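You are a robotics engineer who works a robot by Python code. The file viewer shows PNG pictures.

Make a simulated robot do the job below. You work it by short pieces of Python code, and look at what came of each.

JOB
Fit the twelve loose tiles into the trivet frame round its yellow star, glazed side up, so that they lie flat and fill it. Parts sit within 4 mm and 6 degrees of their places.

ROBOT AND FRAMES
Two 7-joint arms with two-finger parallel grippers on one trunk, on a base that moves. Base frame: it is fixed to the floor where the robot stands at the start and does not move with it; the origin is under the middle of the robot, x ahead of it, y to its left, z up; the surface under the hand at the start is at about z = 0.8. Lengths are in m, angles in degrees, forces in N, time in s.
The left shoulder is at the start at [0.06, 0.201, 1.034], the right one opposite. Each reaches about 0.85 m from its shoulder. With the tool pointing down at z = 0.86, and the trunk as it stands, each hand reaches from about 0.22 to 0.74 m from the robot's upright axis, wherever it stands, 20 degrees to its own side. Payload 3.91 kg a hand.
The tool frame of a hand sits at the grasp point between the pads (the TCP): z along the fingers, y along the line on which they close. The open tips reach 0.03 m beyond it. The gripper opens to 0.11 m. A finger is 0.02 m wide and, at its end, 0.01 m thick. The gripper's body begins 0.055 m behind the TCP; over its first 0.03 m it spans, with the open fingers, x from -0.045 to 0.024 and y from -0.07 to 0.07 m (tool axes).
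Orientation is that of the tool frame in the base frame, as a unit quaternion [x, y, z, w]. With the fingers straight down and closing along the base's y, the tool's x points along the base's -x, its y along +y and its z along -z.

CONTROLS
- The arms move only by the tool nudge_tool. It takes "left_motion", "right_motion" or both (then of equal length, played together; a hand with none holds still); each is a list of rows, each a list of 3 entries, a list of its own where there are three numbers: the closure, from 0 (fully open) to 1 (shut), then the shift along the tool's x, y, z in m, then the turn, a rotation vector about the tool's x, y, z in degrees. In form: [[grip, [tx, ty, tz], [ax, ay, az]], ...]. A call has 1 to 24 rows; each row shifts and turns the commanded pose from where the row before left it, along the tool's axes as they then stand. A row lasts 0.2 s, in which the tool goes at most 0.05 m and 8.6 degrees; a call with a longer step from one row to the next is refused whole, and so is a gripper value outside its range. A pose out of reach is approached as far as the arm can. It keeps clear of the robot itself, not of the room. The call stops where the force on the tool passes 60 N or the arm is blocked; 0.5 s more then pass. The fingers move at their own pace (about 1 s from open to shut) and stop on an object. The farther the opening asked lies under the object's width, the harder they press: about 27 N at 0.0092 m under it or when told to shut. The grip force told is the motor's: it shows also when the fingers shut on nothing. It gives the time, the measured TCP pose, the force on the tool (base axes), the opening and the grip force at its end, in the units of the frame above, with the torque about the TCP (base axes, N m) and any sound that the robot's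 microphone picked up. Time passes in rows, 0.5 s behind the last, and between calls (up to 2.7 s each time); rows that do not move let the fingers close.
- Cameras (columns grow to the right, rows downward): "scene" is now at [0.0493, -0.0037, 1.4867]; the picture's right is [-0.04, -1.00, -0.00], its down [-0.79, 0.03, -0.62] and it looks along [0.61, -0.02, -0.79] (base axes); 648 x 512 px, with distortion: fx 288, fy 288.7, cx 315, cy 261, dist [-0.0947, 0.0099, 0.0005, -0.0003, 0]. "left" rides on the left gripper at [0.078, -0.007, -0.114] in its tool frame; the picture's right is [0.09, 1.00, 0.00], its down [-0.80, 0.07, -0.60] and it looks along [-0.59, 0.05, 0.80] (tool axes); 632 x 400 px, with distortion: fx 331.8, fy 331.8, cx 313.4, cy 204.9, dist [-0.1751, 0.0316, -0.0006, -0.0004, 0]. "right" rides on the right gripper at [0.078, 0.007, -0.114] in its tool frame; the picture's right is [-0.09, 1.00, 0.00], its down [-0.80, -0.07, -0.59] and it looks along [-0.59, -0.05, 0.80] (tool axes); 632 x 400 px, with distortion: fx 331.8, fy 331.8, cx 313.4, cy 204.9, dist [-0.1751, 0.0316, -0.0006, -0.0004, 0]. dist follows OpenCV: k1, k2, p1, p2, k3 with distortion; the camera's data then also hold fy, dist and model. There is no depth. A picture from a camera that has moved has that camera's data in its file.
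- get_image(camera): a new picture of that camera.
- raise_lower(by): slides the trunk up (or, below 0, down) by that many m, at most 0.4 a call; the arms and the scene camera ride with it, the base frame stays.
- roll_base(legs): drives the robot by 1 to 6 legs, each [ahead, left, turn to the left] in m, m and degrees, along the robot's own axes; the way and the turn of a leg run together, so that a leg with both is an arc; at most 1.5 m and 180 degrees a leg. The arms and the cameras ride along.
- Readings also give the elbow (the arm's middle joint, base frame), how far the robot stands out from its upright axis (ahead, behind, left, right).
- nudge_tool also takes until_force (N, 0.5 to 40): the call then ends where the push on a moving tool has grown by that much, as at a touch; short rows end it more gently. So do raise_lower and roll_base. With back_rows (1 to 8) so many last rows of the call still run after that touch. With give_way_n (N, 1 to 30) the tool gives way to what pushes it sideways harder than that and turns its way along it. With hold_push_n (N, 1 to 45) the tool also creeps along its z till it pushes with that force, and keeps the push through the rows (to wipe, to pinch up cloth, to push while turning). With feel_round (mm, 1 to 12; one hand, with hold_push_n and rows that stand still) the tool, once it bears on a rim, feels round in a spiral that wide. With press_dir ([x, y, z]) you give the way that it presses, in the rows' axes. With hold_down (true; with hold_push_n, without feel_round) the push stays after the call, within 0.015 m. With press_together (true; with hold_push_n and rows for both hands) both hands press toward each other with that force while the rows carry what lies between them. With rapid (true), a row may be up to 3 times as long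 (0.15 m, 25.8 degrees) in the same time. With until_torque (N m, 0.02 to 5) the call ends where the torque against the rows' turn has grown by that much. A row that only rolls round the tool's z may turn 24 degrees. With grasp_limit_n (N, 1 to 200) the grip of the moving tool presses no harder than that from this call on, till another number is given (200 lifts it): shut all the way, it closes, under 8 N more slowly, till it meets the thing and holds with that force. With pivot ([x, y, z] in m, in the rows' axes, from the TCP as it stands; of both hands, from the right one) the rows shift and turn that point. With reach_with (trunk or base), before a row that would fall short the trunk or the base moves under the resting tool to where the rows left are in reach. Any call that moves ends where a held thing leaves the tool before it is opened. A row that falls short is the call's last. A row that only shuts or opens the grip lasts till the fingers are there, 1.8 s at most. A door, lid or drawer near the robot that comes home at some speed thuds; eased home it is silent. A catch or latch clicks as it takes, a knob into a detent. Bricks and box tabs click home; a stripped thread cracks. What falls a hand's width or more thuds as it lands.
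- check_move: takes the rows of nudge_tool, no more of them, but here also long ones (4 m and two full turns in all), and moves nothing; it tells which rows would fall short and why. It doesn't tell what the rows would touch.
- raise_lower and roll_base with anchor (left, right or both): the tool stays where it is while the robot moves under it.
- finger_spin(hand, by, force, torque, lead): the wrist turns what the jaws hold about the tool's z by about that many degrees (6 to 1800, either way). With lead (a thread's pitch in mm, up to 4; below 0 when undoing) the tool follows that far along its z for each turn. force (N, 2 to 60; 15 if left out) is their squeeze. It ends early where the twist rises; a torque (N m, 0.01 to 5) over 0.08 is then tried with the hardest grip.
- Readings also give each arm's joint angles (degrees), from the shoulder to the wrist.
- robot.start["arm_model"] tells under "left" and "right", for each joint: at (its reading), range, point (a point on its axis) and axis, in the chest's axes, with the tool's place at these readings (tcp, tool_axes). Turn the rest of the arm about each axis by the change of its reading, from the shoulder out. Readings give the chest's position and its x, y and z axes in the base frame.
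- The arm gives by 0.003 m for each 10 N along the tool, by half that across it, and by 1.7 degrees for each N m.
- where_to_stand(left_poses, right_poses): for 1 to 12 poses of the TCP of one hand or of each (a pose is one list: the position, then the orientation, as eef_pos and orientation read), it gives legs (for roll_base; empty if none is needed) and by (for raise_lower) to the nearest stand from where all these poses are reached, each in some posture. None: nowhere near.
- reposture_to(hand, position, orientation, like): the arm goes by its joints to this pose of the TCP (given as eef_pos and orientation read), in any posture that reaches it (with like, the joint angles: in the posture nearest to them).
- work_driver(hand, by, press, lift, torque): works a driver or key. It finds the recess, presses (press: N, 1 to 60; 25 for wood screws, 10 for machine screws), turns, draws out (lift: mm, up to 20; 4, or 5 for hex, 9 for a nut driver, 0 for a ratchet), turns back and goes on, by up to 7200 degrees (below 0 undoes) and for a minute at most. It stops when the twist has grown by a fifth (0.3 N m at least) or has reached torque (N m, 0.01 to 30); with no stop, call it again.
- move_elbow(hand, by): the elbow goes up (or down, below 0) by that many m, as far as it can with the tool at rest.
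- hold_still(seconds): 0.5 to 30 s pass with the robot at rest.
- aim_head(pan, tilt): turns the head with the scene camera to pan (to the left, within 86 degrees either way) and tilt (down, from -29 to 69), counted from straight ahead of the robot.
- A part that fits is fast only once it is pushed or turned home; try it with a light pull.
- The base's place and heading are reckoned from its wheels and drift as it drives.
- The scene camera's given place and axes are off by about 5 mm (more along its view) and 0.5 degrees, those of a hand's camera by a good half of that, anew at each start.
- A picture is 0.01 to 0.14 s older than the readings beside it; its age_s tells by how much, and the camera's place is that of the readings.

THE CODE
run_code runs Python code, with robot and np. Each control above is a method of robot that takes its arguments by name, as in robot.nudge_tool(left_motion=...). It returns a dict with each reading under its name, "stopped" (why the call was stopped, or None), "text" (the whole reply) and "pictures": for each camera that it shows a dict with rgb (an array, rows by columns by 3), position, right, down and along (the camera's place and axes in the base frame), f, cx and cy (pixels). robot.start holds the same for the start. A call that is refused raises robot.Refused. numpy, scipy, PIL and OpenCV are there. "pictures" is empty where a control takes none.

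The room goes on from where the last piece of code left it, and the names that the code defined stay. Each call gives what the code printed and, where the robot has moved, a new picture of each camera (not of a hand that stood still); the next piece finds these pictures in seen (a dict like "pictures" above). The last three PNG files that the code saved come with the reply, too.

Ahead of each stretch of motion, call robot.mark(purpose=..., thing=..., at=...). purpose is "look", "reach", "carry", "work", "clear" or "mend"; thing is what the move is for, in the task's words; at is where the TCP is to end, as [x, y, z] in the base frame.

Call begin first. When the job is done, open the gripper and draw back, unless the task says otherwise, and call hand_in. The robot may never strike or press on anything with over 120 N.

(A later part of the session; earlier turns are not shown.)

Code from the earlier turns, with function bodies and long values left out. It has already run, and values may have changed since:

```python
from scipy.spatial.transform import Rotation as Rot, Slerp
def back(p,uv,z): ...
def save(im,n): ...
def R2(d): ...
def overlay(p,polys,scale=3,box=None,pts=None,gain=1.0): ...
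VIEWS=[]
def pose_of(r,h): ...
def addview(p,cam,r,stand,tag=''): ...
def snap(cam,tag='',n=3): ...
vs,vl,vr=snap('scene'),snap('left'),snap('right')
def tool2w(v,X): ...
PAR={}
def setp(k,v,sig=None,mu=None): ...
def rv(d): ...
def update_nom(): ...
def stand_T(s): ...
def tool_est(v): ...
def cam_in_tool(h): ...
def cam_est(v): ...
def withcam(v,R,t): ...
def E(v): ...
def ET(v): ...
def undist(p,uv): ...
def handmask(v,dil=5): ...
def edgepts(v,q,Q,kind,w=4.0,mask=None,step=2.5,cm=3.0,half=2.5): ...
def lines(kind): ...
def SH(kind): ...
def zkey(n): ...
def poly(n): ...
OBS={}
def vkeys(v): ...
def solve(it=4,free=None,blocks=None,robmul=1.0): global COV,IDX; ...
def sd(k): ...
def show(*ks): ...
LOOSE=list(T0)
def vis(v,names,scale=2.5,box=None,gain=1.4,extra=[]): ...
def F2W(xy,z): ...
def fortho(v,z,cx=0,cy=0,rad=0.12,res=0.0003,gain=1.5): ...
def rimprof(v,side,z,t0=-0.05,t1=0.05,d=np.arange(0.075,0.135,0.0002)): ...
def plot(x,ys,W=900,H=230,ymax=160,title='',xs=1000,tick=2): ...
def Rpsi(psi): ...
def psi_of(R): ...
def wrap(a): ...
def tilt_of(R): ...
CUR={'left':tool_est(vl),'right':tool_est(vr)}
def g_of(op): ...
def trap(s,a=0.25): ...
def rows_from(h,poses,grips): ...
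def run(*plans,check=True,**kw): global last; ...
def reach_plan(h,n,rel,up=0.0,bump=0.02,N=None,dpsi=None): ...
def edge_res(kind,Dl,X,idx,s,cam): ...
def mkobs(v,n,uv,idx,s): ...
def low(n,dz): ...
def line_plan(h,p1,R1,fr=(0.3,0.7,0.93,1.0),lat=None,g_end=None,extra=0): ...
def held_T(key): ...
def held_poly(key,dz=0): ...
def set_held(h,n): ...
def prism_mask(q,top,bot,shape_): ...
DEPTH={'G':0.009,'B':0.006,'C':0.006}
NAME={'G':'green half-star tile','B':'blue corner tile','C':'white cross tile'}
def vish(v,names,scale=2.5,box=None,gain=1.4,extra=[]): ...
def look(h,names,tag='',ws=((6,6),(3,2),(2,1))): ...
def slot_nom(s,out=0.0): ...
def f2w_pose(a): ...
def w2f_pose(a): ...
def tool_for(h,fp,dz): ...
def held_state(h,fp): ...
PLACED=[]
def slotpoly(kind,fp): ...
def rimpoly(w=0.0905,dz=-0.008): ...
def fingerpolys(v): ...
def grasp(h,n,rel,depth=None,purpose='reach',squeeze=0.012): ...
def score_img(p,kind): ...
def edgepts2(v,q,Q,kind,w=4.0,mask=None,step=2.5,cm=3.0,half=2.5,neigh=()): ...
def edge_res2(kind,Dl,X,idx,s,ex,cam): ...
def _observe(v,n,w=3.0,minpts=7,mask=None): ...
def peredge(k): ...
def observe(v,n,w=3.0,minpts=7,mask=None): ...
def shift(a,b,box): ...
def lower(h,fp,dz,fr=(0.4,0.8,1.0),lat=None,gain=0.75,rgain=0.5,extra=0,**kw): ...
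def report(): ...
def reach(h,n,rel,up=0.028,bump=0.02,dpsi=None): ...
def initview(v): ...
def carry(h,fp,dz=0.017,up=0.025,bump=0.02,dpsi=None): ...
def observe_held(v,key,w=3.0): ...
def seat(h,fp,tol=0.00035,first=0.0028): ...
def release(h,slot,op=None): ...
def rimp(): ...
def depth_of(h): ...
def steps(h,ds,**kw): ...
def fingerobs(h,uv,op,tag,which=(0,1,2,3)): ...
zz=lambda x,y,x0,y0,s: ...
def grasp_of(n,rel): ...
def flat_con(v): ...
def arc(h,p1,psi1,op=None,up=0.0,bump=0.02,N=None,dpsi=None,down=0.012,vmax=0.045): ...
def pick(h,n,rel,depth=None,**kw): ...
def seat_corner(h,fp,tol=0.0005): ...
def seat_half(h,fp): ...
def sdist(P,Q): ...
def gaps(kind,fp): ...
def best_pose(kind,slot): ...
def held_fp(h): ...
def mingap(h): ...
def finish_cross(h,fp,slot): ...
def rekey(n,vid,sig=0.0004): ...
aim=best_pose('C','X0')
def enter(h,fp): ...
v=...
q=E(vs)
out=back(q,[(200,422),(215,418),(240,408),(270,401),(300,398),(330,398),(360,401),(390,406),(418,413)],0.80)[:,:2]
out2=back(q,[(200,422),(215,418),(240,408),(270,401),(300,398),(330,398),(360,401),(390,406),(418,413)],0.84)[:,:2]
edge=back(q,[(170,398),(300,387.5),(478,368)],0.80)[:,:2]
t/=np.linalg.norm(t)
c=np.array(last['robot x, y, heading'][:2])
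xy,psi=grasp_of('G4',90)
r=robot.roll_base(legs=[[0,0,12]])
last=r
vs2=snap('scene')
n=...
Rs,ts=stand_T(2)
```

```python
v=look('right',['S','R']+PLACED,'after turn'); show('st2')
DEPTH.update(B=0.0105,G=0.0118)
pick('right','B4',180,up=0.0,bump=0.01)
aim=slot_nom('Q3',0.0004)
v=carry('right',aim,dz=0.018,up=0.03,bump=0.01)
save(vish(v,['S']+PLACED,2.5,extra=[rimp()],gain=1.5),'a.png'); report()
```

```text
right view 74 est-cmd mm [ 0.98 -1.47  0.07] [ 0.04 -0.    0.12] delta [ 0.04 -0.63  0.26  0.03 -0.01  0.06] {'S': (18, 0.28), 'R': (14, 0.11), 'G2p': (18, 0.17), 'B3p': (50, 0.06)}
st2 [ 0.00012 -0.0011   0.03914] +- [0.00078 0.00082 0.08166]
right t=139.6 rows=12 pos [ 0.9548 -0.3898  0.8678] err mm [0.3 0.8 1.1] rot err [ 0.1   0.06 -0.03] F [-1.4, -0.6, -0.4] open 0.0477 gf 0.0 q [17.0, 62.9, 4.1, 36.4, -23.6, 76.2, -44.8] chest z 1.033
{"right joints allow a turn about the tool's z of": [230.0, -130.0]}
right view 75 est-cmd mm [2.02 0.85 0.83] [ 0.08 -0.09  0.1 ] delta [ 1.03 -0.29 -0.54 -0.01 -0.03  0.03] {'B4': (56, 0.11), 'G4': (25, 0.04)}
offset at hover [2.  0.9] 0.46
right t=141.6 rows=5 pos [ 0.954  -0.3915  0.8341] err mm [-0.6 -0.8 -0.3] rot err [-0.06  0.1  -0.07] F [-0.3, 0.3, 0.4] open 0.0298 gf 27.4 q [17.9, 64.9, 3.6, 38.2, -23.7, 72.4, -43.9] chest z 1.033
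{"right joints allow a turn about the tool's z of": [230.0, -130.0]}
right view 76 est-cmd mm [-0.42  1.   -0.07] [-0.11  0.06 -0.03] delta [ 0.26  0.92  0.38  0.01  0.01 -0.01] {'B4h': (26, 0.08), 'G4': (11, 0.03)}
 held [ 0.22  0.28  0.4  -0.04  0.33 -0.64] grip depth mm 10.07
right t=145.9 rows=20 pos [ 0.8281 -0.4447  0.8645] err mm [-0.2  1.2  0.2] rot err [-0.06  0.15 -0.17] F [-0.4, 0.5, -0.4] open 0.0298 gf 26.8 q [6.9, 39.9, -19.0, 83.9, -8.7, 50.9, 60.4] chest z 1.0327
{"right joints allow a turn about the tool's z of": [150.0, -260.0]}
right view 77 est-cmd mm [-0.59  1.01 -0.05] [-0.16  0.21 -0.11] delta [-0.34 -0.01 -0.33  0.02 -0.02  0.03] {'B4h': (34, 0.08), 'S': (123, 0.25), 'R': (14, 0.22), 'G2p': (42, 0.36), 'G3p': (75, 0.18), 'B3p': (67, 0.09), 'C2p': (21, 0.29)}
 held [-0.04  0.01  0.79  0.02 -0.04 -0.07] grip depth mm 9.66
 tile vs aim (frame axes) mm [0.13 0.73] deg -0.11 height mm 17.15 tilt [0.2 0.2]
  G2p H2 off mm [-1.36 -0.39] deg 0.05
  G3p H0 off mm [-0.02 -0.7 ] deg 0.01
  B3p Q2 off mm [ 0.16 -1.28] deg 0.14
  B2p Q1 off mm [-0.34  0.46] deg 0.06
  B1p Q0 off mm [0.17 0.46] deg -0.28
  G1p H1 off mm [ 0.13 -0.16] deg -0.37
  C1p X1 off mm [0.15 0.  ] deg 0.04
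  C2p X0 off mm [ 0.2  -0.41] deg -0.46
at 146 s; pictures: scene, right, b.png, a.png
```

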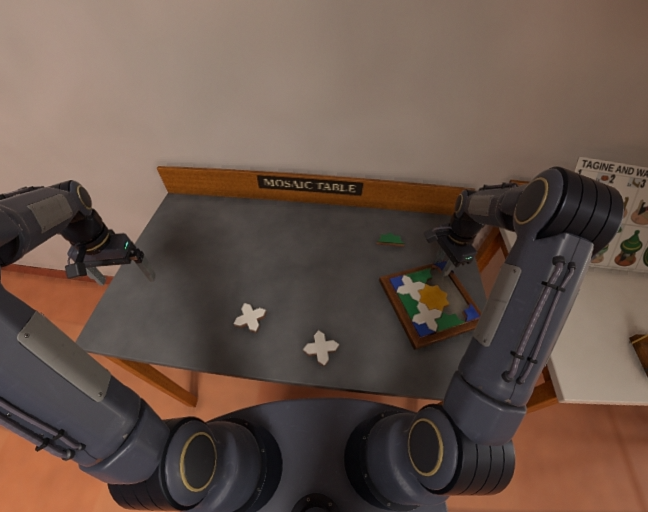

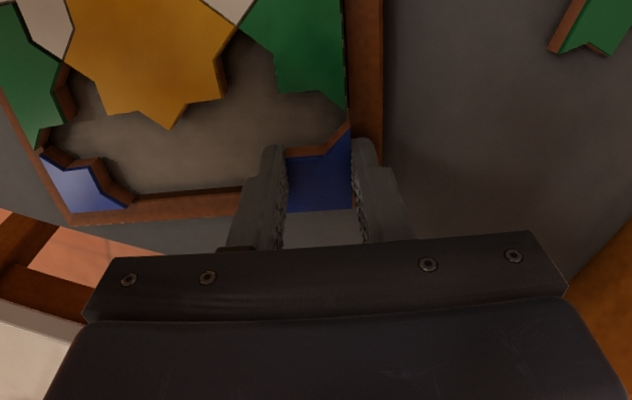

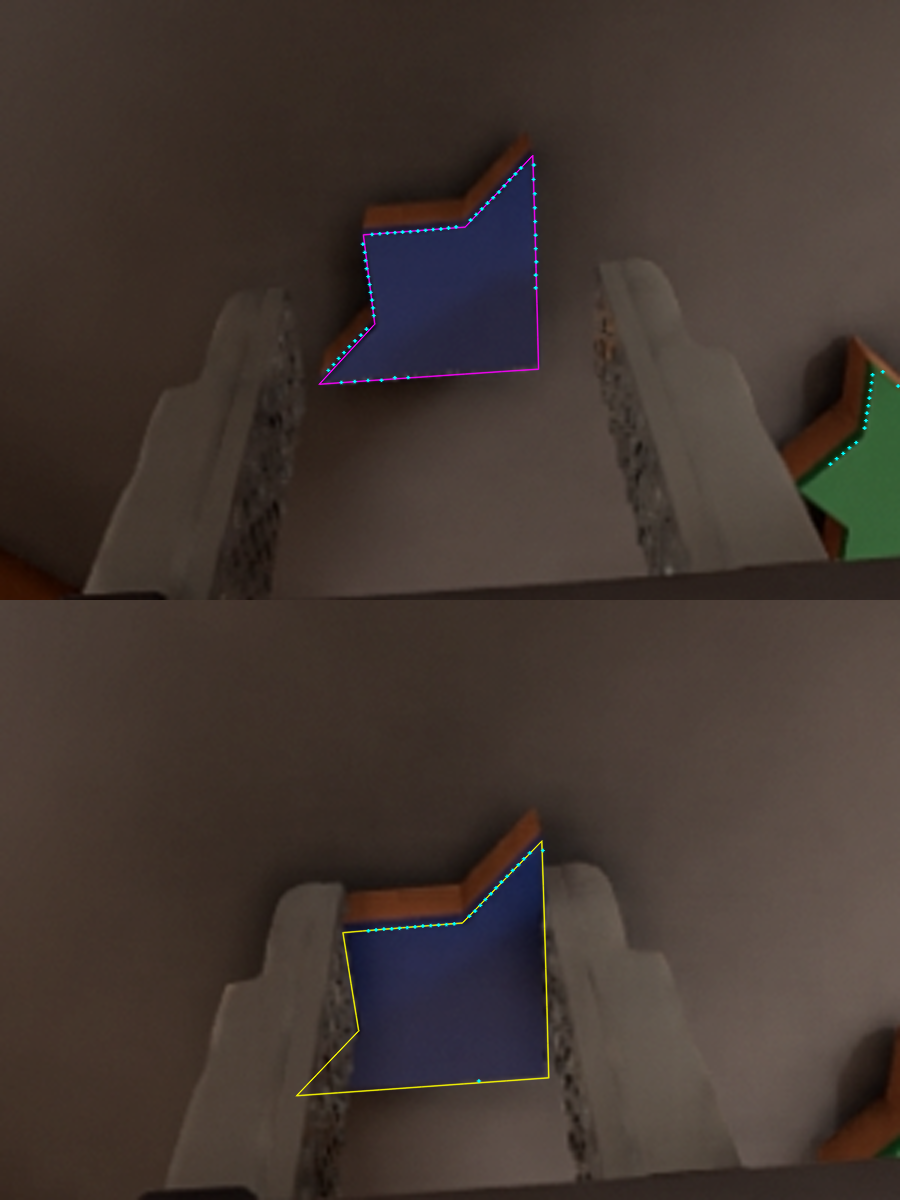

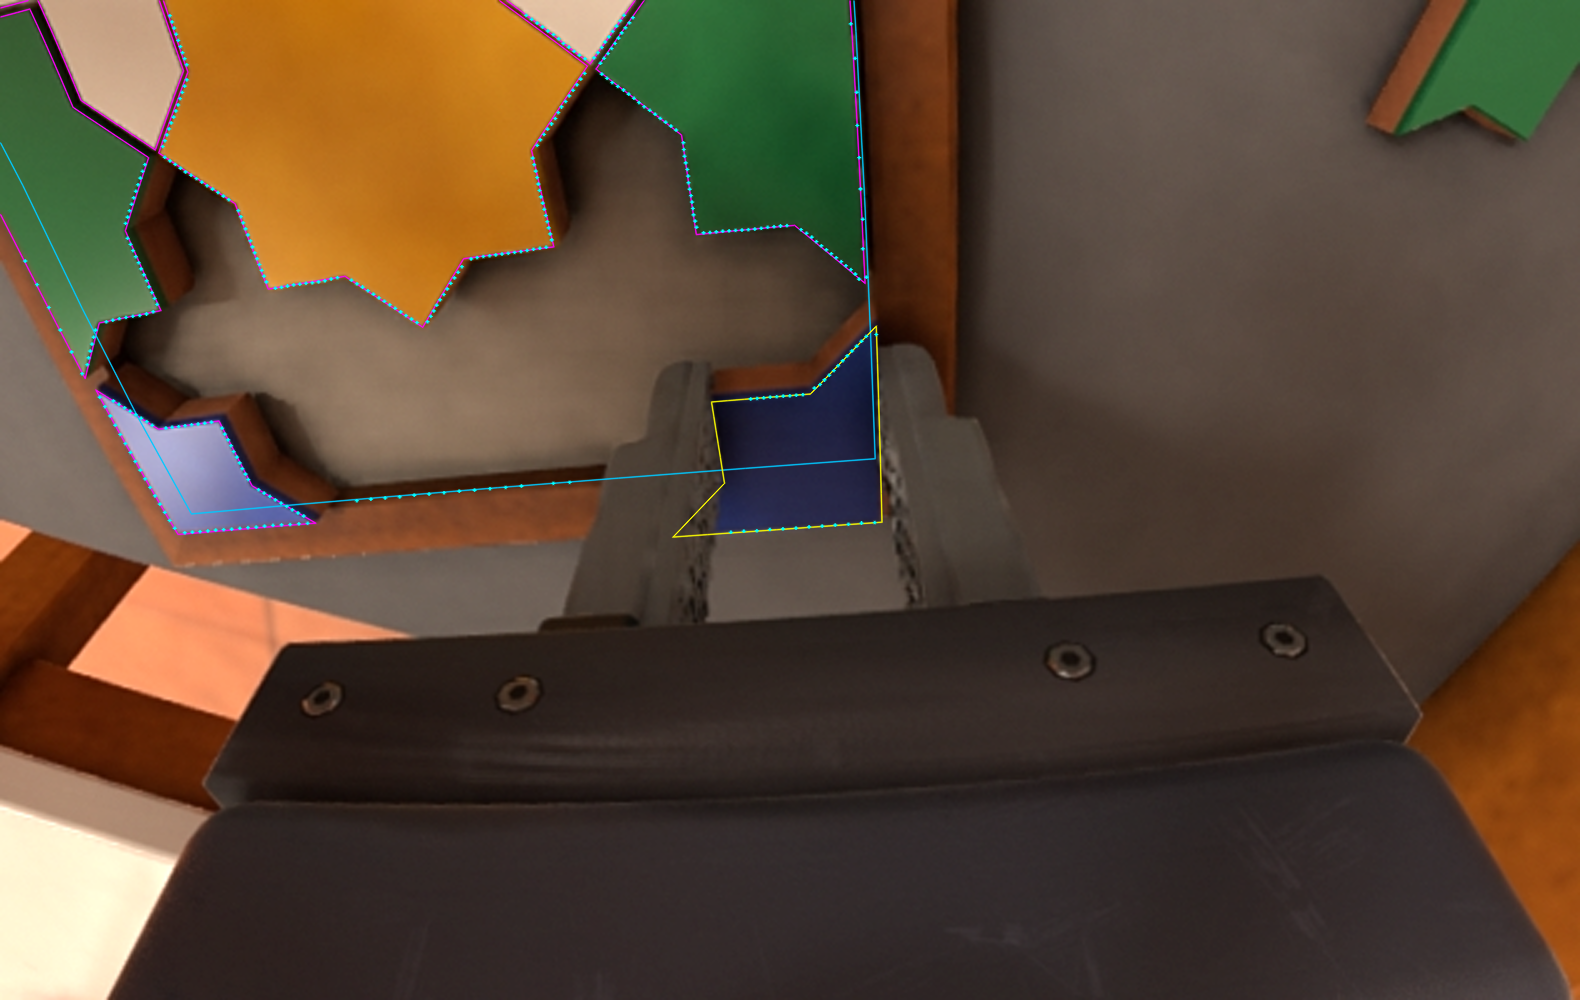

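```python
for n in PLACED: rekey(n,74)
solve(3); report(); print({k[1]:round(float(np.median(abs(o['f']()))),2) for k,o in OBS.items() if k[0]==77}); peredge((77,'S')); peredge((77,'R'))
CUR['right']=tool_est(v); aim=slot_nom('Q3')+[0.0004,-0.0006,0]; held_state('right',aim)
v=seat_corner('right',aim)
if v['ok']: v=release('right','Q3')
save(vish(v,['S']+PLACED,2.5,extra=[rimp()],gain=1.7),'a.png')
```

```text
G2p H2 off mm [-1.87 -0.12] deg 0.21
  G3p H0 off mm [ 0.09 -0.6 ] deg 0.25
  B3p Q2 off mm [-0.18 -0.94] deg 0.05
  B2p Q1 off mm [-0.32  0.45] deg 0.06
  B1p Q0 off mm [0.18 0.44] deg -0.28
  G1p H1 off mm [ 0.12 -0.16] deg -0.36
  C1p X1 off mm [0.13 0.  ] deg 0.04
  C2p X0 off mm [ 0.24 -0.1 ] deg -0.39
{'B4h': 0.06, 'S': 0.12, 'R': 0.35, 'G2p': 0.18, 'G3p': 0.14, 'B3p': 0.05, 'C2p': 0.06}
(77, 'S') {6: (9, -0.22), 7: (12, -0.02), 8: (13, 0.08), 9: (13, -0.04), 10: (11, -0.03), 11: (13, -0.28), 12: (11, -0.14), 13: (13, 0.07), 14: (14, -0.12), 15: (14, 0.01)}
(77, 'R') {3: (14, 0.35)}
 tile vs aim (frame axes) mm [0.27 1.04] deg -0.19 height mm 17.34 tilt [0.28 0.19]
right t=146.8 rows=4 pos [ 0.8271 -0.4464  0.8567] err mm [-0.7 -0.9  0.2] rot err [ 0.12 -0.31 -0.2 ] F [0.2, 0.1, 0.1] open 0.0298 gf 27.0 q [7.3, 40.5, -18.9, 84.6, -8.6, 49.2, 60.3] chest z 1.0327
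{"right joints allow a turn about the tool's z of": [150.0, -260.0]}
right view 78 est-cmd mm [-0.82  0.43  0.35] [ 0.11 -0.29 -0.17] delta [ 0.5   1.25 -0.02  0.02  0.05  0.04] {'B4h': (31, 0.09), 'S': (127, 0.09), 'R': (13, 0.49), 'G2p': (42, 0.17), 'G3p': (76, 0.11), 'B3p': (67, 0.07), 'C2p': (23, 0.07)}
 held [-0.16 -0.    0.87 -0.   -0.03 -0.04] grip depth mm 9.44
 tile vs aim (frame axes) mm [-0.18  1.03] deg -0.22 height mm 9.34 tilt [-0.16 -0.03]
right t=147.8 rows=4 pos [ 0.8288 -0.4475  0.8492] err mm [ 1.4 -2.1 -1.1] rot err [ 0.08 -0.25  0.38] F [-1.4, -1.0, 1.7] open 0.0298 gf 26.8 q [7.8, 41.2, -18.7, 84.4, -8.5, 48.5, 59.7] chest z 1.0327
{"right joints allow a turn about the tool's z of": [150.0, -260.0]}
right view 79 est-cmd mm [ 0.38 -0.28  0.12] [-0.01 -0.04  0.38] delta [-0.36  0.8   1.04  0.03  0.07 -0.02] {'B4h': (34, 0.14), 'S': (132, 0.11), 'R': (13, 0.46), 'G3p': (76, 0.1), 'B3p': (69, 0.07), 'C2p': (15, 0.06)}
 held [-0.09  0.    0.75 -0.02 -0.05  0.  ] grip depth mm 9.58
 tile vs aim (frame axes) mm [0.07 0.05] deg 0.24 height mm 3.04 tilt [-0.15  0.  ]
right t=148.6 rows=1 pos [ 0.8286 -0.4474  0.8491] err mm [ 0.8 -1.6 -1.3] rot err [ 0.1  -0.2  -0.01] F [0.3, -0.9, 1.8] open 0.0406 gf 0.1 q [7.8, 41.2, -18.7, 84.4, -8.5, 48.4, 59.6] chest z 1.0327
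{'left_mean force': [-0.07, -0.23, 0.01], 'right_mean force': [-0.26, -0.81, 2.15], "right joints allow a turn about the tool's z of": [150.0, -260.0]}
right view 80 est-cmd mm [-0.02 -0.05 -0.16] [ 0.04 -0.03 -0.01] delta [-0.27  0.68  0.95  0.03  0.06 -0.02] {'S': (132, 0.1), 'R': (10, 0.44), 'G3p': (79, 0.12), 'B3p': (69, 0.07), 'C2p': (16, 0.06), 'B4p': (61, 0.16)}
  G2p H2 off mm [-1.98 -0.08] deg 0.2
  G3p H0 off mm [ 0.16 -0.59] deg 0.2
  B3p Q2 off mm [-0.32 -1.  ] deg 0.07
  B2p Q1 off mm [-0.32  0.45] deg 0.06
  B1p Q0 off mm [0.18 0.44] deg -0.28
  G1p H1 off mm [ 0.12 -0.16] deg -0.36
  C1p X1 off mm [0.13 0.  ] deg 0.04
  C2p X0 off mm [ 0.29 -0.12] deg -0.45
  B4p Q3 off mm [-0.06 -0.54] deg -0.12
at 149 s; pictures: scene, right, a.png
```

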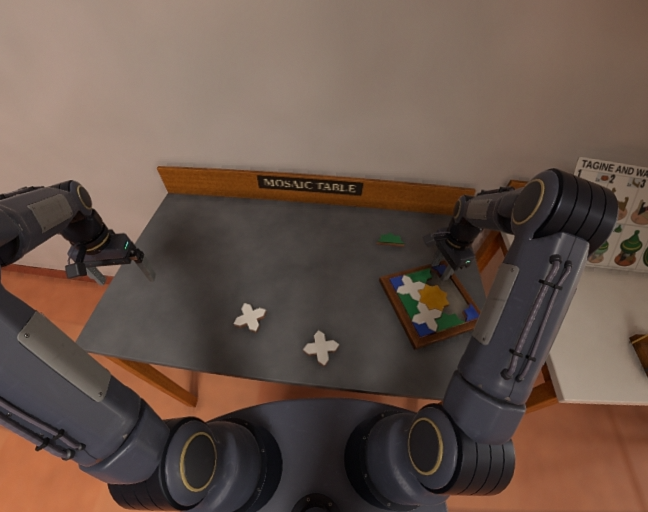

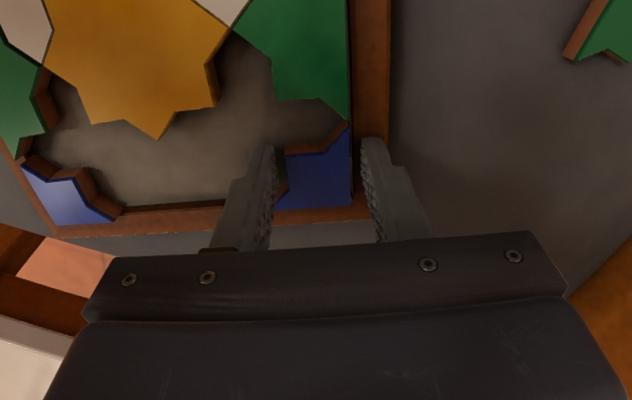

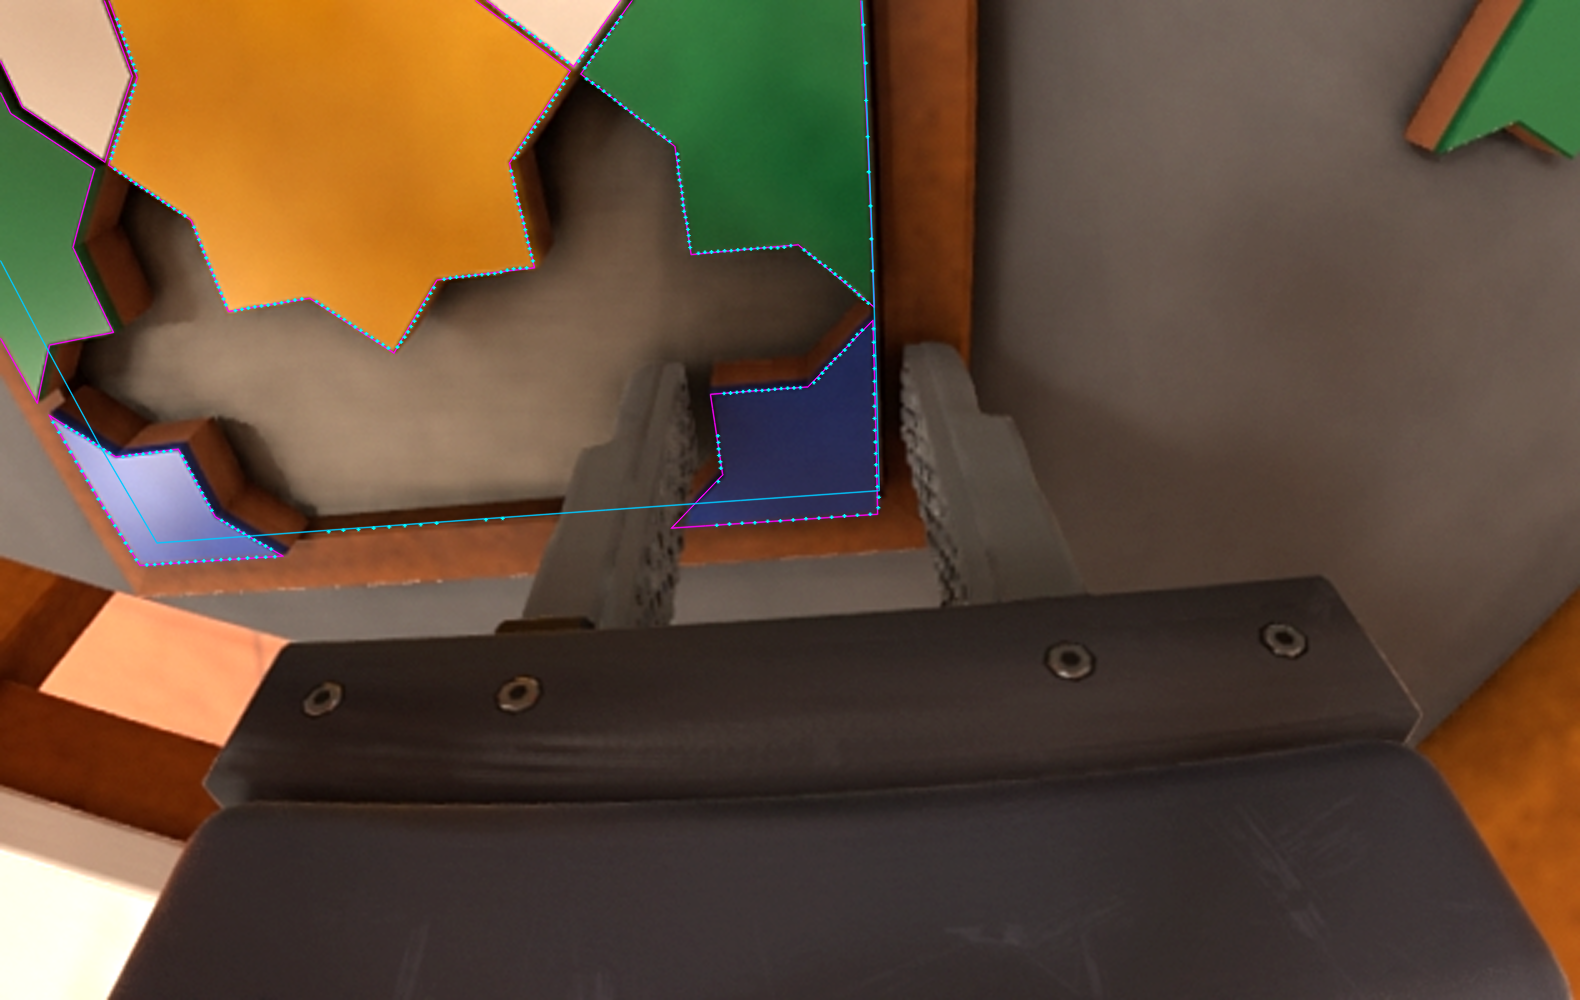

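```python
pick('right','G4',90)
aim=slot_nom('H3',0.0005)+[-0.0001,0,0]
v=carry('right',aim,dz=0.018,up=0.03,bump=0.012)
save(vish(v,['S']+PLACED,2.5,extra=[rimp()],gain=1.5),'a.png'); report()
```

```text
right t=151.7 rows=14 pos [ 0.9019 -0.2769  0.8646] err mm [-0.3  0.3 -2.1] rot err [-0.34 -0.06 -0.08] F [0.2, 0.0, -0.2] open 0.0798 gf 0.1 q [3.5, 61.9, -3.4, 46.8, -18.3, 70.3, 9.6] chest z 1.0327
{"right joints allow a turn about the tool's z of": [180.0, -190.0]}
right view 81 est-cmd mm [ 0.37  0.23 -2.02] [-0.29 -0.08 -0.16] delta [ 0.14  0.45 -0.21  0.03 -0.04  0.  ] {'G4': (102, 0.11)}
offset at hover [0.4 0.2] -0.15
right t=153.5 rows=5 pos [ 0.9027 -0.2779  0.8326] err mm [ 0.6 -0.7 -0.3] rot err [ 0.19  0.27 -0.06] F [0.2, 0.4, -0.6] open 0.0619 gf 27.0 q [4.7, 64.6, -3.4, 47.0, -18.1, 67.4, 9.3] chest z 1.0327
{"right joints allow a turn about the tool's z of": [180.0, -190.0]}
right view 82 est-cmd mm [ 0.53 -0.49  0.63] [ 0.08  0.28 -0.1 ] delta [0. 0. 0. 0. 0. 0.] {'G4h': (78, 0.06)}
 held [ 0.19 -0.08  0.94  0.23 -0.05 -0.12] grip depth mm 10.8
right t=157.8 rows=20 pos [ 0.772  -0.497   0.8629] err mm [-0.6 -1.1 -1.3] rot err [0.   0.   0.08] F [-0.5, 0.0, -0.2] open 0.0619 gf 27.1 q [38.1, 30.7, 17.5, 98.6, -36.8, 49.4, -103.8] chest z 1.0333
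{"right joints allow a turn about the tool's z of": [350.0, -80.0]}
right view 83 est-cmd mm [-0.97 -1.87 -1.11] [ 0.   -0.09  0.18] delta [-0.57 -0.8   0.68 -0.07 -0.06  0.08] {'G4h': (78, 0.13), 'S': (52, 0.29), 'R': (21, 0.9), 'G2p': (14, 0.11), 'G3p': (9, 0.53), 'B3p': (61, 0.28), 'B4p': (70, 0.21)}
 held [ 0.2  -0.04  0.94  0.24 -0.12 -0.08] grip depth mm 10.81
 tile vs aim (frame axes) mm [-1.91 -0.7 ] deg 0.16 height mm 16.96 tilt [-0.19 -0.25]
  G2p H2 off mm [-1.95 -0.05] deg 0.14
  G3p H0 off mm [ 0.16 -0.62] deg 0.18
  B3p Q2 off mm [-0.31 -1.01] deg 0.03
  B2p Q1 off mm [-0.32  0.45] deg 0.06
  B1p Q0 off mm [0.18 0.44] deg -0.28
  G1p H1 off mm [ 0.12 -0.16] deg -0.36
  C1p X1 off mm [0.13 0.  ] deg 0.04
  C2p X0 off mm [ 0.29 -0.14] deg -0.45
  B4p Q3 off mm [ 0.02 -0.66] deg 0.11
at 158 s; pictures: scene, right, b.png, a.png
```

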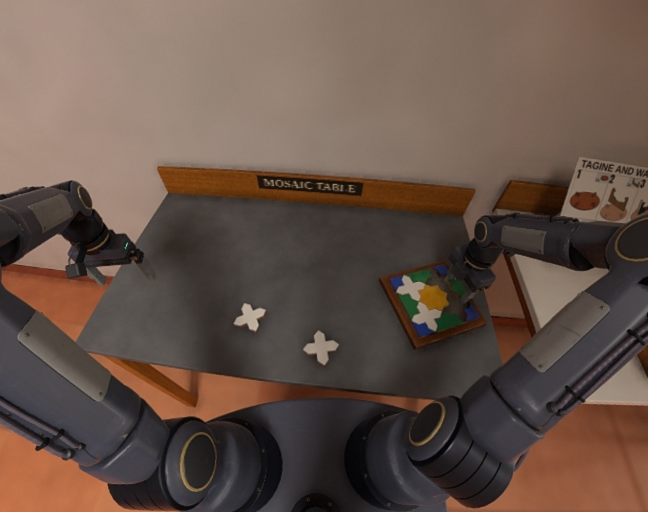

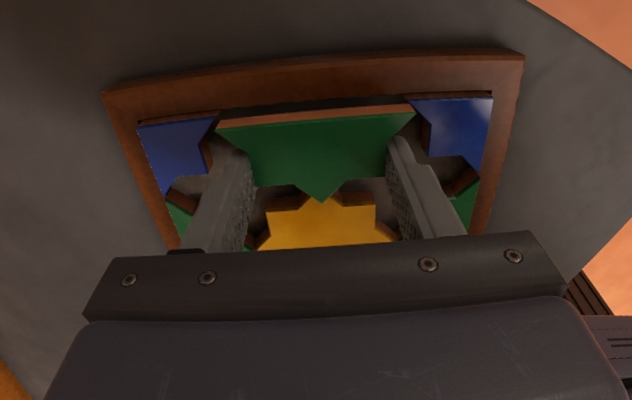

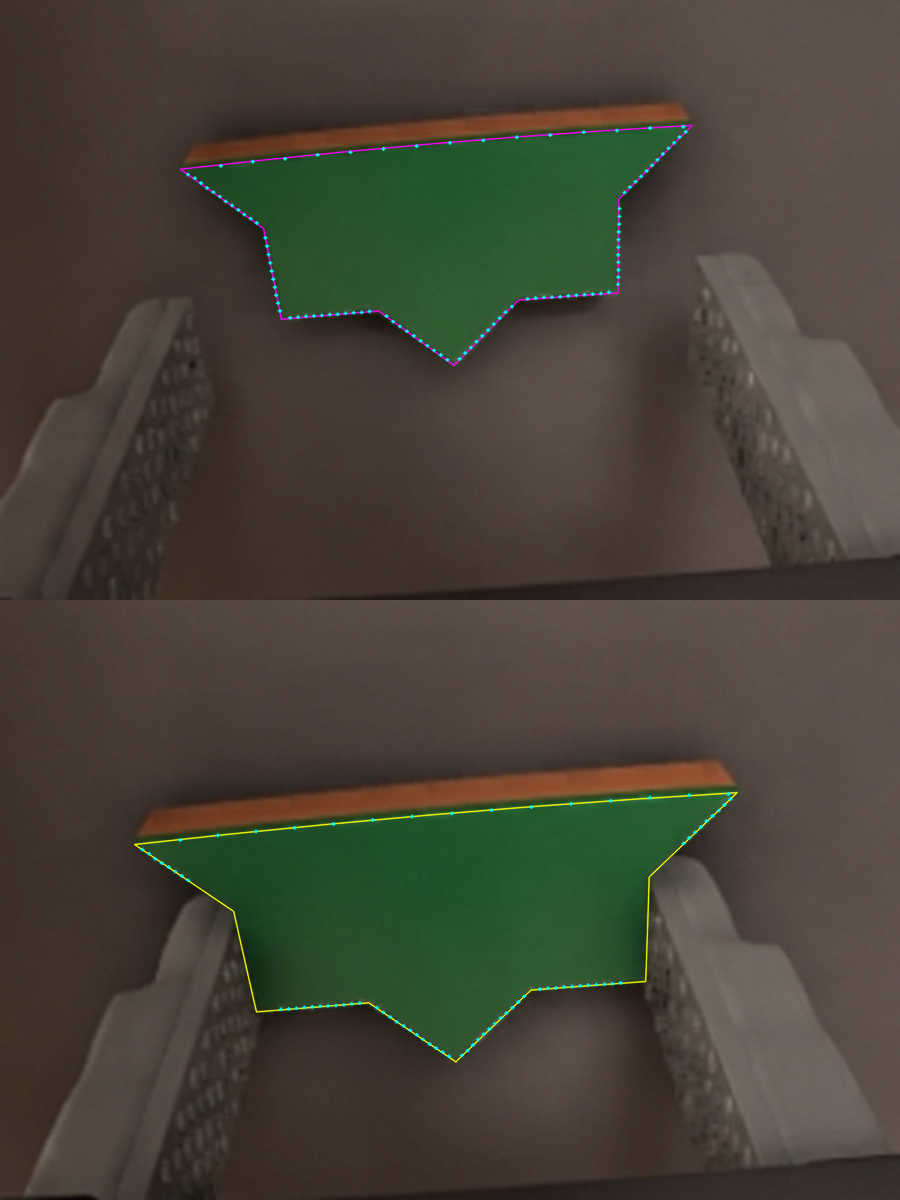

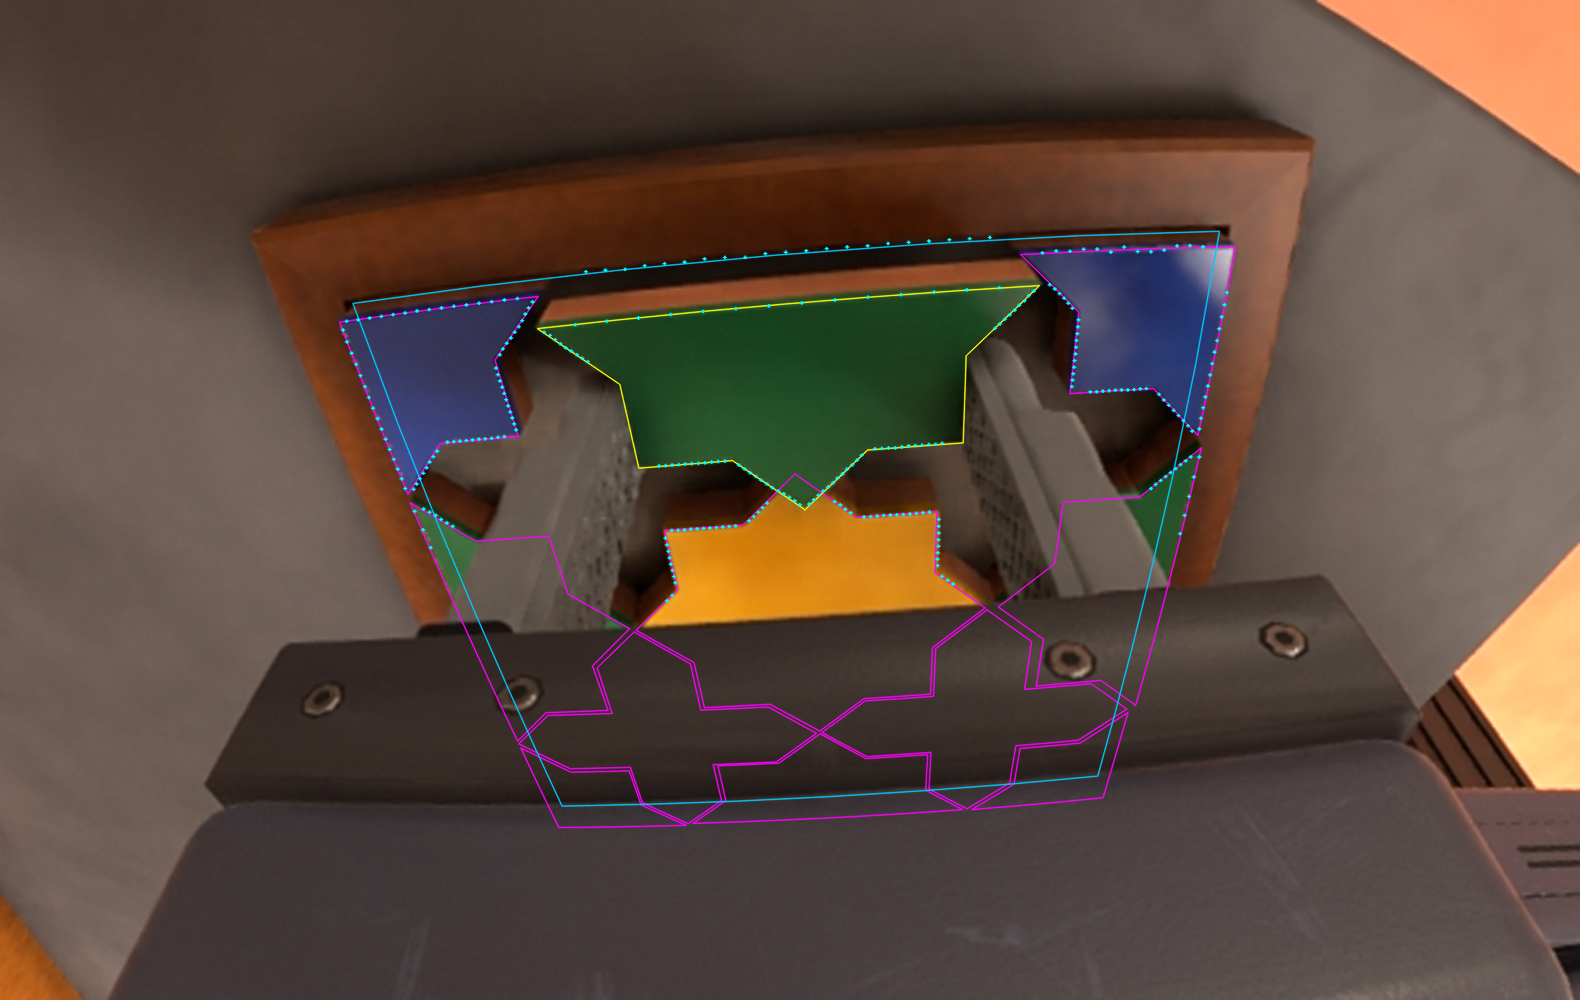

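```python
for n in PLACED: rekey(n,83)
solve(3); report(); print({k[1]:round(float(np.median(abs(o['f']()))),2) for k,o in OBS.items() if k[0]==83})
CUR['right']=tool_est(v); held_state('right',aim)
v=seat_half('right',aim)
if v['ok']: v=release('right','H3'); best_pose('C','X2'); best_pose('C','X3')
save(vish(v,['S']+PLACED,2.5,extra=[rimp()],gain=1.7),'a.png')
```

```text
G2p H2 off mm [-1.45  0.05] deg 0.16
  G3p H0 off mm [-0.02 -1.15] deg 0.07
  B3p Q2 off mm [ 0.17 -0.99] deg -0.14
  B2p Q1 off mm [-0.31  0.44] deg 0.06
  B1p Q0 off mm [0.19 0.43] deg -0.28
  G1p H1 off mm [ 0.12 -0.16] deg -0.36
  C1p X1 off mm [0.12 0.  ] deg 0.04
  C2p X0 off mm [ 0.29 -0.15] deg -0.44
  B4p Q3 off mm [-0.09 -0.73] deg 0.2
{'G4h': 0.12, 'S': 0.14, 'R': 0.69, 'G2p': 0.06, 'G3p': 0.05, 'B3p': 0.22, 'B4p': 0.25}
 tile vs aim (frame axes) mm [-1.74 -0.55] deg 0.09 height mm 16.67 tilt [-0.15 -0.3 ]
right t=158.8 rows=4 pos [ 0.7739 -0.497   0.8558] err mm [ 1.4 -1.   1.4] rot err [ 0.2  -0.31  0.05] F [-0.7, -0.4, -0.3] open 0.0619 gf 27.0 q [37.8, 31.7, 17.1, 98.6, -37.4, 48.5, -103.2] chest z 1.0333
{"right joints allow a turn about the tool's z of": [350.0, -80.0]}
right view 84 est-cmd mm [ 0.32 -0.1   0.86] [ 0.25 -0.21  0.06] delta [-0.69  0.23 -0.27 -0.04 -0.05 -0.02] {'G4h': (78, 0.12), 'S': (48, 0.11), 'G2p': (14, 0.06), 'G3p': (9, 0.07), 'B3p': (67, 0.18), 'B4p': (64, 0.19)}
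 held [ 0.3  -0.02  0.73  0.26 -0.09 -0.08] grip depth mm 11.06
 tile vs aim (frame axes) mm [-0.01 -0.36] deg 0.06 height mm 9.44 tilt [-0.3 -0.3]
right t=159.6 rows=4 pos [ 0.773  -0.495   0.8473] err mm [0.3 1.  0.3] rot err [-0.09  0.47  0.03] F [-0.1, -0.2, -1.0] open 0.0619 gf 26.9 q [37.6, 32.9, 16.5, 98.3, -37.9, 48.1, -102.7] chest z 1.0333
{"right joints allow a turn about the tool's z of": [350.0, -80.0]}
right view 85 est-cmd mm [-0.12  0.38 -0.55] [-0.13  0.4   0.04] delta [-0.69 -0.4  -0.71 -0.03 -0.01  0.04] {'G4h': (75, 0.14), 'S': (52, 0.12), 'G2p': (14, 0.02), 'G3p': (9, 0.12), 'B3p': (64, 0.16), 'B4p': (69, 0.17)}
 held [ 0.33 -0.02  0.68  0.28 -0.05 -0.07] grip depth mm 11.12
 tile vs aim (frame axes) mm [0.02 0.24] deg 0.06 height mm 0.71 tilt [ 0.22 -0.01]
right t=160.4 rows=1 pos [ 0.773  -0.4952  0.8476] err mm [0.4 0.3 1.2] rot err [ 0.04  0.07 -0.01] F [0.5, 0.0, -0.6] open 0.073 gf 0.1 q [37.6, 32.9, 16.6, 98.2, -37.9, 48.2, -102.8] chest z 1.0333
{'left_mean force': [-0.07, 0.16, -0.16], 'right_mean force': [0.05, -0.1, -0.27], "right joints allow a turn about the tool's z of": [350.0, -80.0]}
right view 86 est-cmd mm [ 0.08 -0.21  0.25] [0.06 0.08 0.01] delta [-0.57 -0.42 -0.77  0.04  0.04  0.04] {'S': (53, 0.08), 'G2p': (7, 0.04), 'B3p': (54, 0.24), 'B4p': (59, 0.14), 'G4p': (90, 0.15)}
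  G2p H2 off mm [-1.28  0.11] deg 0.05
  G3p H0 off mm [-0.05 -1.14] deg 0.09
  B3p Q2 off mm [ 0.29 -1.06] deg -0.22
  B2p Q1 off mm [-0.31  0.45] deg 0.06
  B1p Q0 off mm [0.19 0.43] deg -0.28
  G1p H1 off mm [ 0.12 -0.16] deg -0.36
  C1p X1 off mm [0.12 0.  ] deg 0.04
  C2p X0 off mm [ 0.29 -0.15] deg -0.44
  B4p Q3 off mm [-0.21 -0.74] deg 0.19
  G4p H3 off mm [-0.15 -0.36] deg 0.04
X2 best offset [-0.07 -0.16  0.19] {'S': 1.05, 'G2p': 1.32, 'B3p': 0.65, 'C1p': 1.62, 'G4p': 0.82}
X3 best offset [-0.18 -0.69 -0.17] {'S': 0.86, 'G3p': 0.57, 'C2p': 1.95, 'B4p': 0.82, 'G4p': 0.63}
at 160 s; pictures: scene, right, a.png
```

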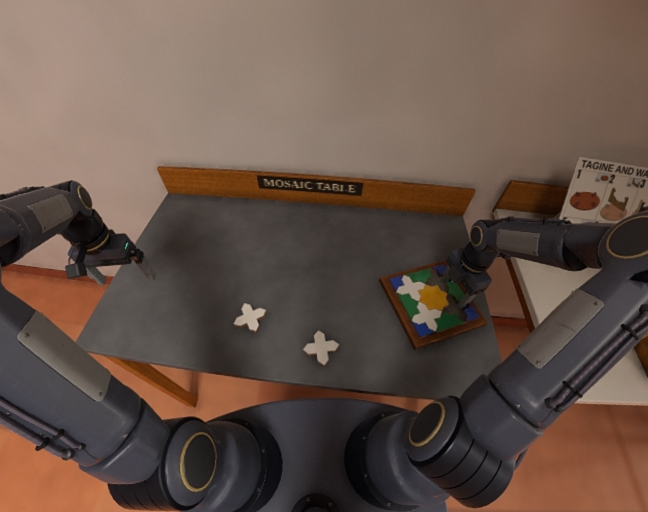

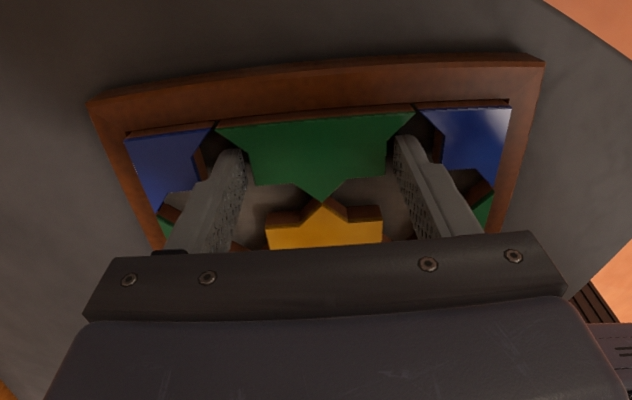

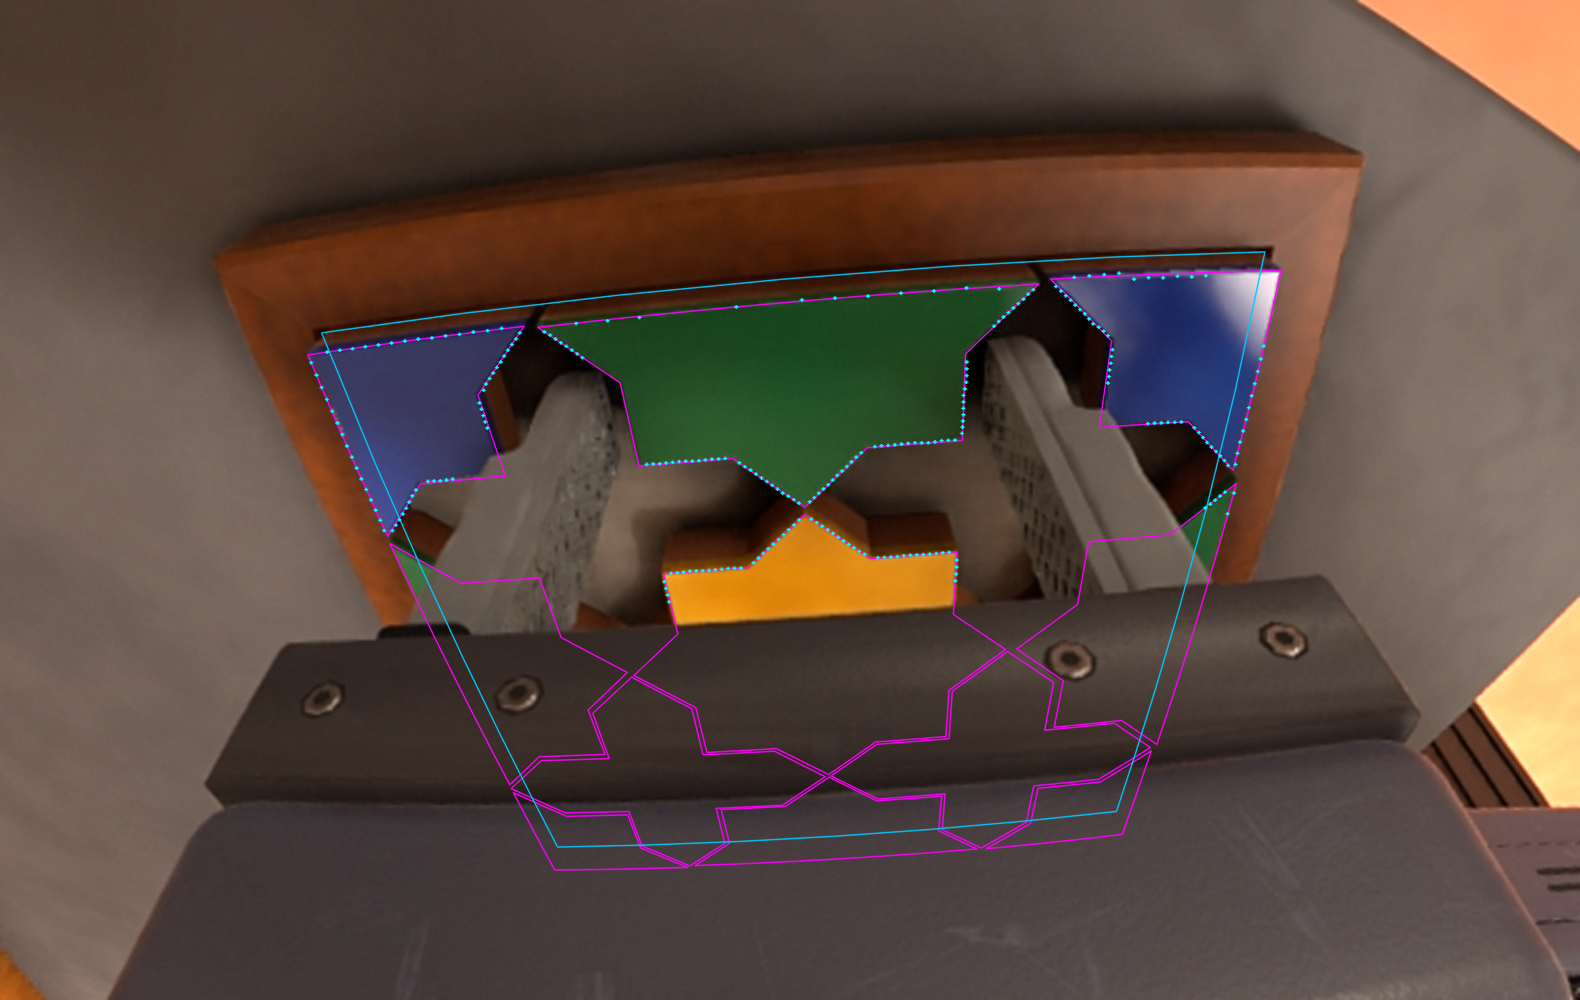

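```python
for i in(69,72,77,78,80):
    for n in('G2p','G3p','B3p','B4p','C2p','C1p'):
        if n in VIEWS[i]['placed']: observe(VIEWS[i],n,2.5)
solve(3,robmul=2); report(); CUR['right']=tool_est(v)
best_pose('C','X2')
pick('right','C4',45)
aim=best_pose('C','X3')
v=carry('right',aim,dz=0.019,up=0.03,bump=0.015)
save(vish(v,['S']+PLACED,2.5,gain=1.4),'a.png'); report()
```

```text
G2p H2 off mm [-1.65 -0.1 ] deg -0.05
  G3p H0 off mm [ 0.13 -0.67] deg 0.15
  B3p Q2 off mm [-0.15 -1.1 ] deg -0.07
  B2p Q1 off mm [-0.31  0.45] deg 0.06
  B1p Q0 off mm [0.19 0.43] deg -0.28
  G1p H1 off mm [ 0.12 -0.15] deg -0.36
  C1p X1 off mm [0.19 0.36] deg -0.12
  C2p X0 off mm [ 0.32 -0.21] deg -0.56
  B4p Q3 off mm [ 0.07 -0.74] deg 0.28
  G4p H3 off mm [-0.16 -0.49] deg 0.14
X2 best offset [-0.31 -0.32  0.24] {'S': 1.19, 'G2p': 1.27, 'B3p': 0.88, 'C1p': 2.18, 'G4p': 1.03}
right t=164.5 rows=16 pos [ 0.479  -0.2301  0.8651] err mm [-0.2  0.8 -1.7] rot err [ 0.13 -0.34 -0.22] F [0.4, -0.3, 0.1] open 0.0757 gf 0.0 q [-25.2, 37.7, 12.9, 124.9, -41.7, 38.0, 23.5] chest z 1.0328
{"right joints allow a turn about the tool's z of": [250.0, -220.0]}
right view 87 est-cmd mm [-0.5   2.69 -3.15] [ 0.16 -0.28 -0.31] delta [-0.36  1.68 -0.6   0.01  0.03  0.  ] {'C4': (174, 0.12)}
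offset at hover [-0.7  3. ] -0.34
right t=166.3 rows=5 pos [ 0.4804 -0.2321  0.8368] err mm [ 1.  -0.9  1.2] rot err [-0.25 -0.06 -0.  ] F [-0.1, -0.3, -0.1] open 0.0548 gf 26.9 q [-25.9, 42.2, 9.5, 125.3, -45.5, 33.3, 25.7] chest z 1.0328
{"right joints allow a turn about the tool's z of": [250.0, -220.0]}
right view 88 est-cmd mm [ 1.37 -0.31  1.44] [-0.24  0.07  0.02] delta [0. 0. 0. 0. 0. 0.] {'C4h': (152, 0.15)}
 held [0.2  0.1  0.02 0.42 0.05 0.18] grip depth mm 9.17
X3 best offset [-0.03 -0.54 -0.09] {'S': 0.99, 'G3p': 0.87, 'C2p': 1.76, 'B4p': 1.07, 'G4p': 0.9}
right t=170.7 rows=17 pos [ 0.7915 -0.4516  0.8691] err mm [-1.3 -0.9  2.3] rot err [ 0.08 -0.08 -0.08] F [0.1, 0.0, -0.4] open 0.0547 gf 27.4 q [26.4, 34.0, 10.0, 92.9, -32.1, 51.2, -57.5] chest z 1.0333
{"right joints allow a turn about the tool's z of": [300.0, -130.0]}
right view 89 est-cmd mm [ 0.56 -0.81  1.82] [ 0.19 -0.02 -0.03] delta [ 1.04 -0.27 -0.07  0.06  0.06  0.04] {'C4h': (137, 0.16), 'S': (105, 0.22), 'G2p': (68, 0.08), 'B2p': (24, 0.06), 'G1p': (14, 0.03), 'C1p': (93, 0.14), 'C2p': (12, 0.19), 'B4p': (16, 0.26), 'G4p': (58, 0.31)}
 held [ 0.15  0.05  0.09  0.09 -0.02  0.08] grip depth mm 9.09
 tile vs aim (frame axes) mm [-0.01 -0.97] deg -0.02 height mm 20.84 tilt [-0.11 -0.2 ]
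  G2p H2 off mm [-1.57 -0.02] deg -0.12
  G3p H0 off mm [ 0.11 -0.66] deg 0.16
  B3p Q2 off mm [-0.15 -1.02] deg -0.09
  B2p Q1 off mm [-0.48  1.13] deg 0.08
  B1p Q0 off mm [0.19 0.43] deg -0.28
  G1p H1 off mm [0.03 0.15] deg -0.51
  C1p X1 off mm [0.17 0.38] deg -0.06
  C2p X0 off mm [ 0.33 -0.21] deg -0.55
  B4p Q3 off mm [ 0.07 -0.76] deg 0.19
  G4p H3 off mm [-0.06 -0.28] deg 0.09
at 171 s; pictures: scene, right, b.png, a.png
```

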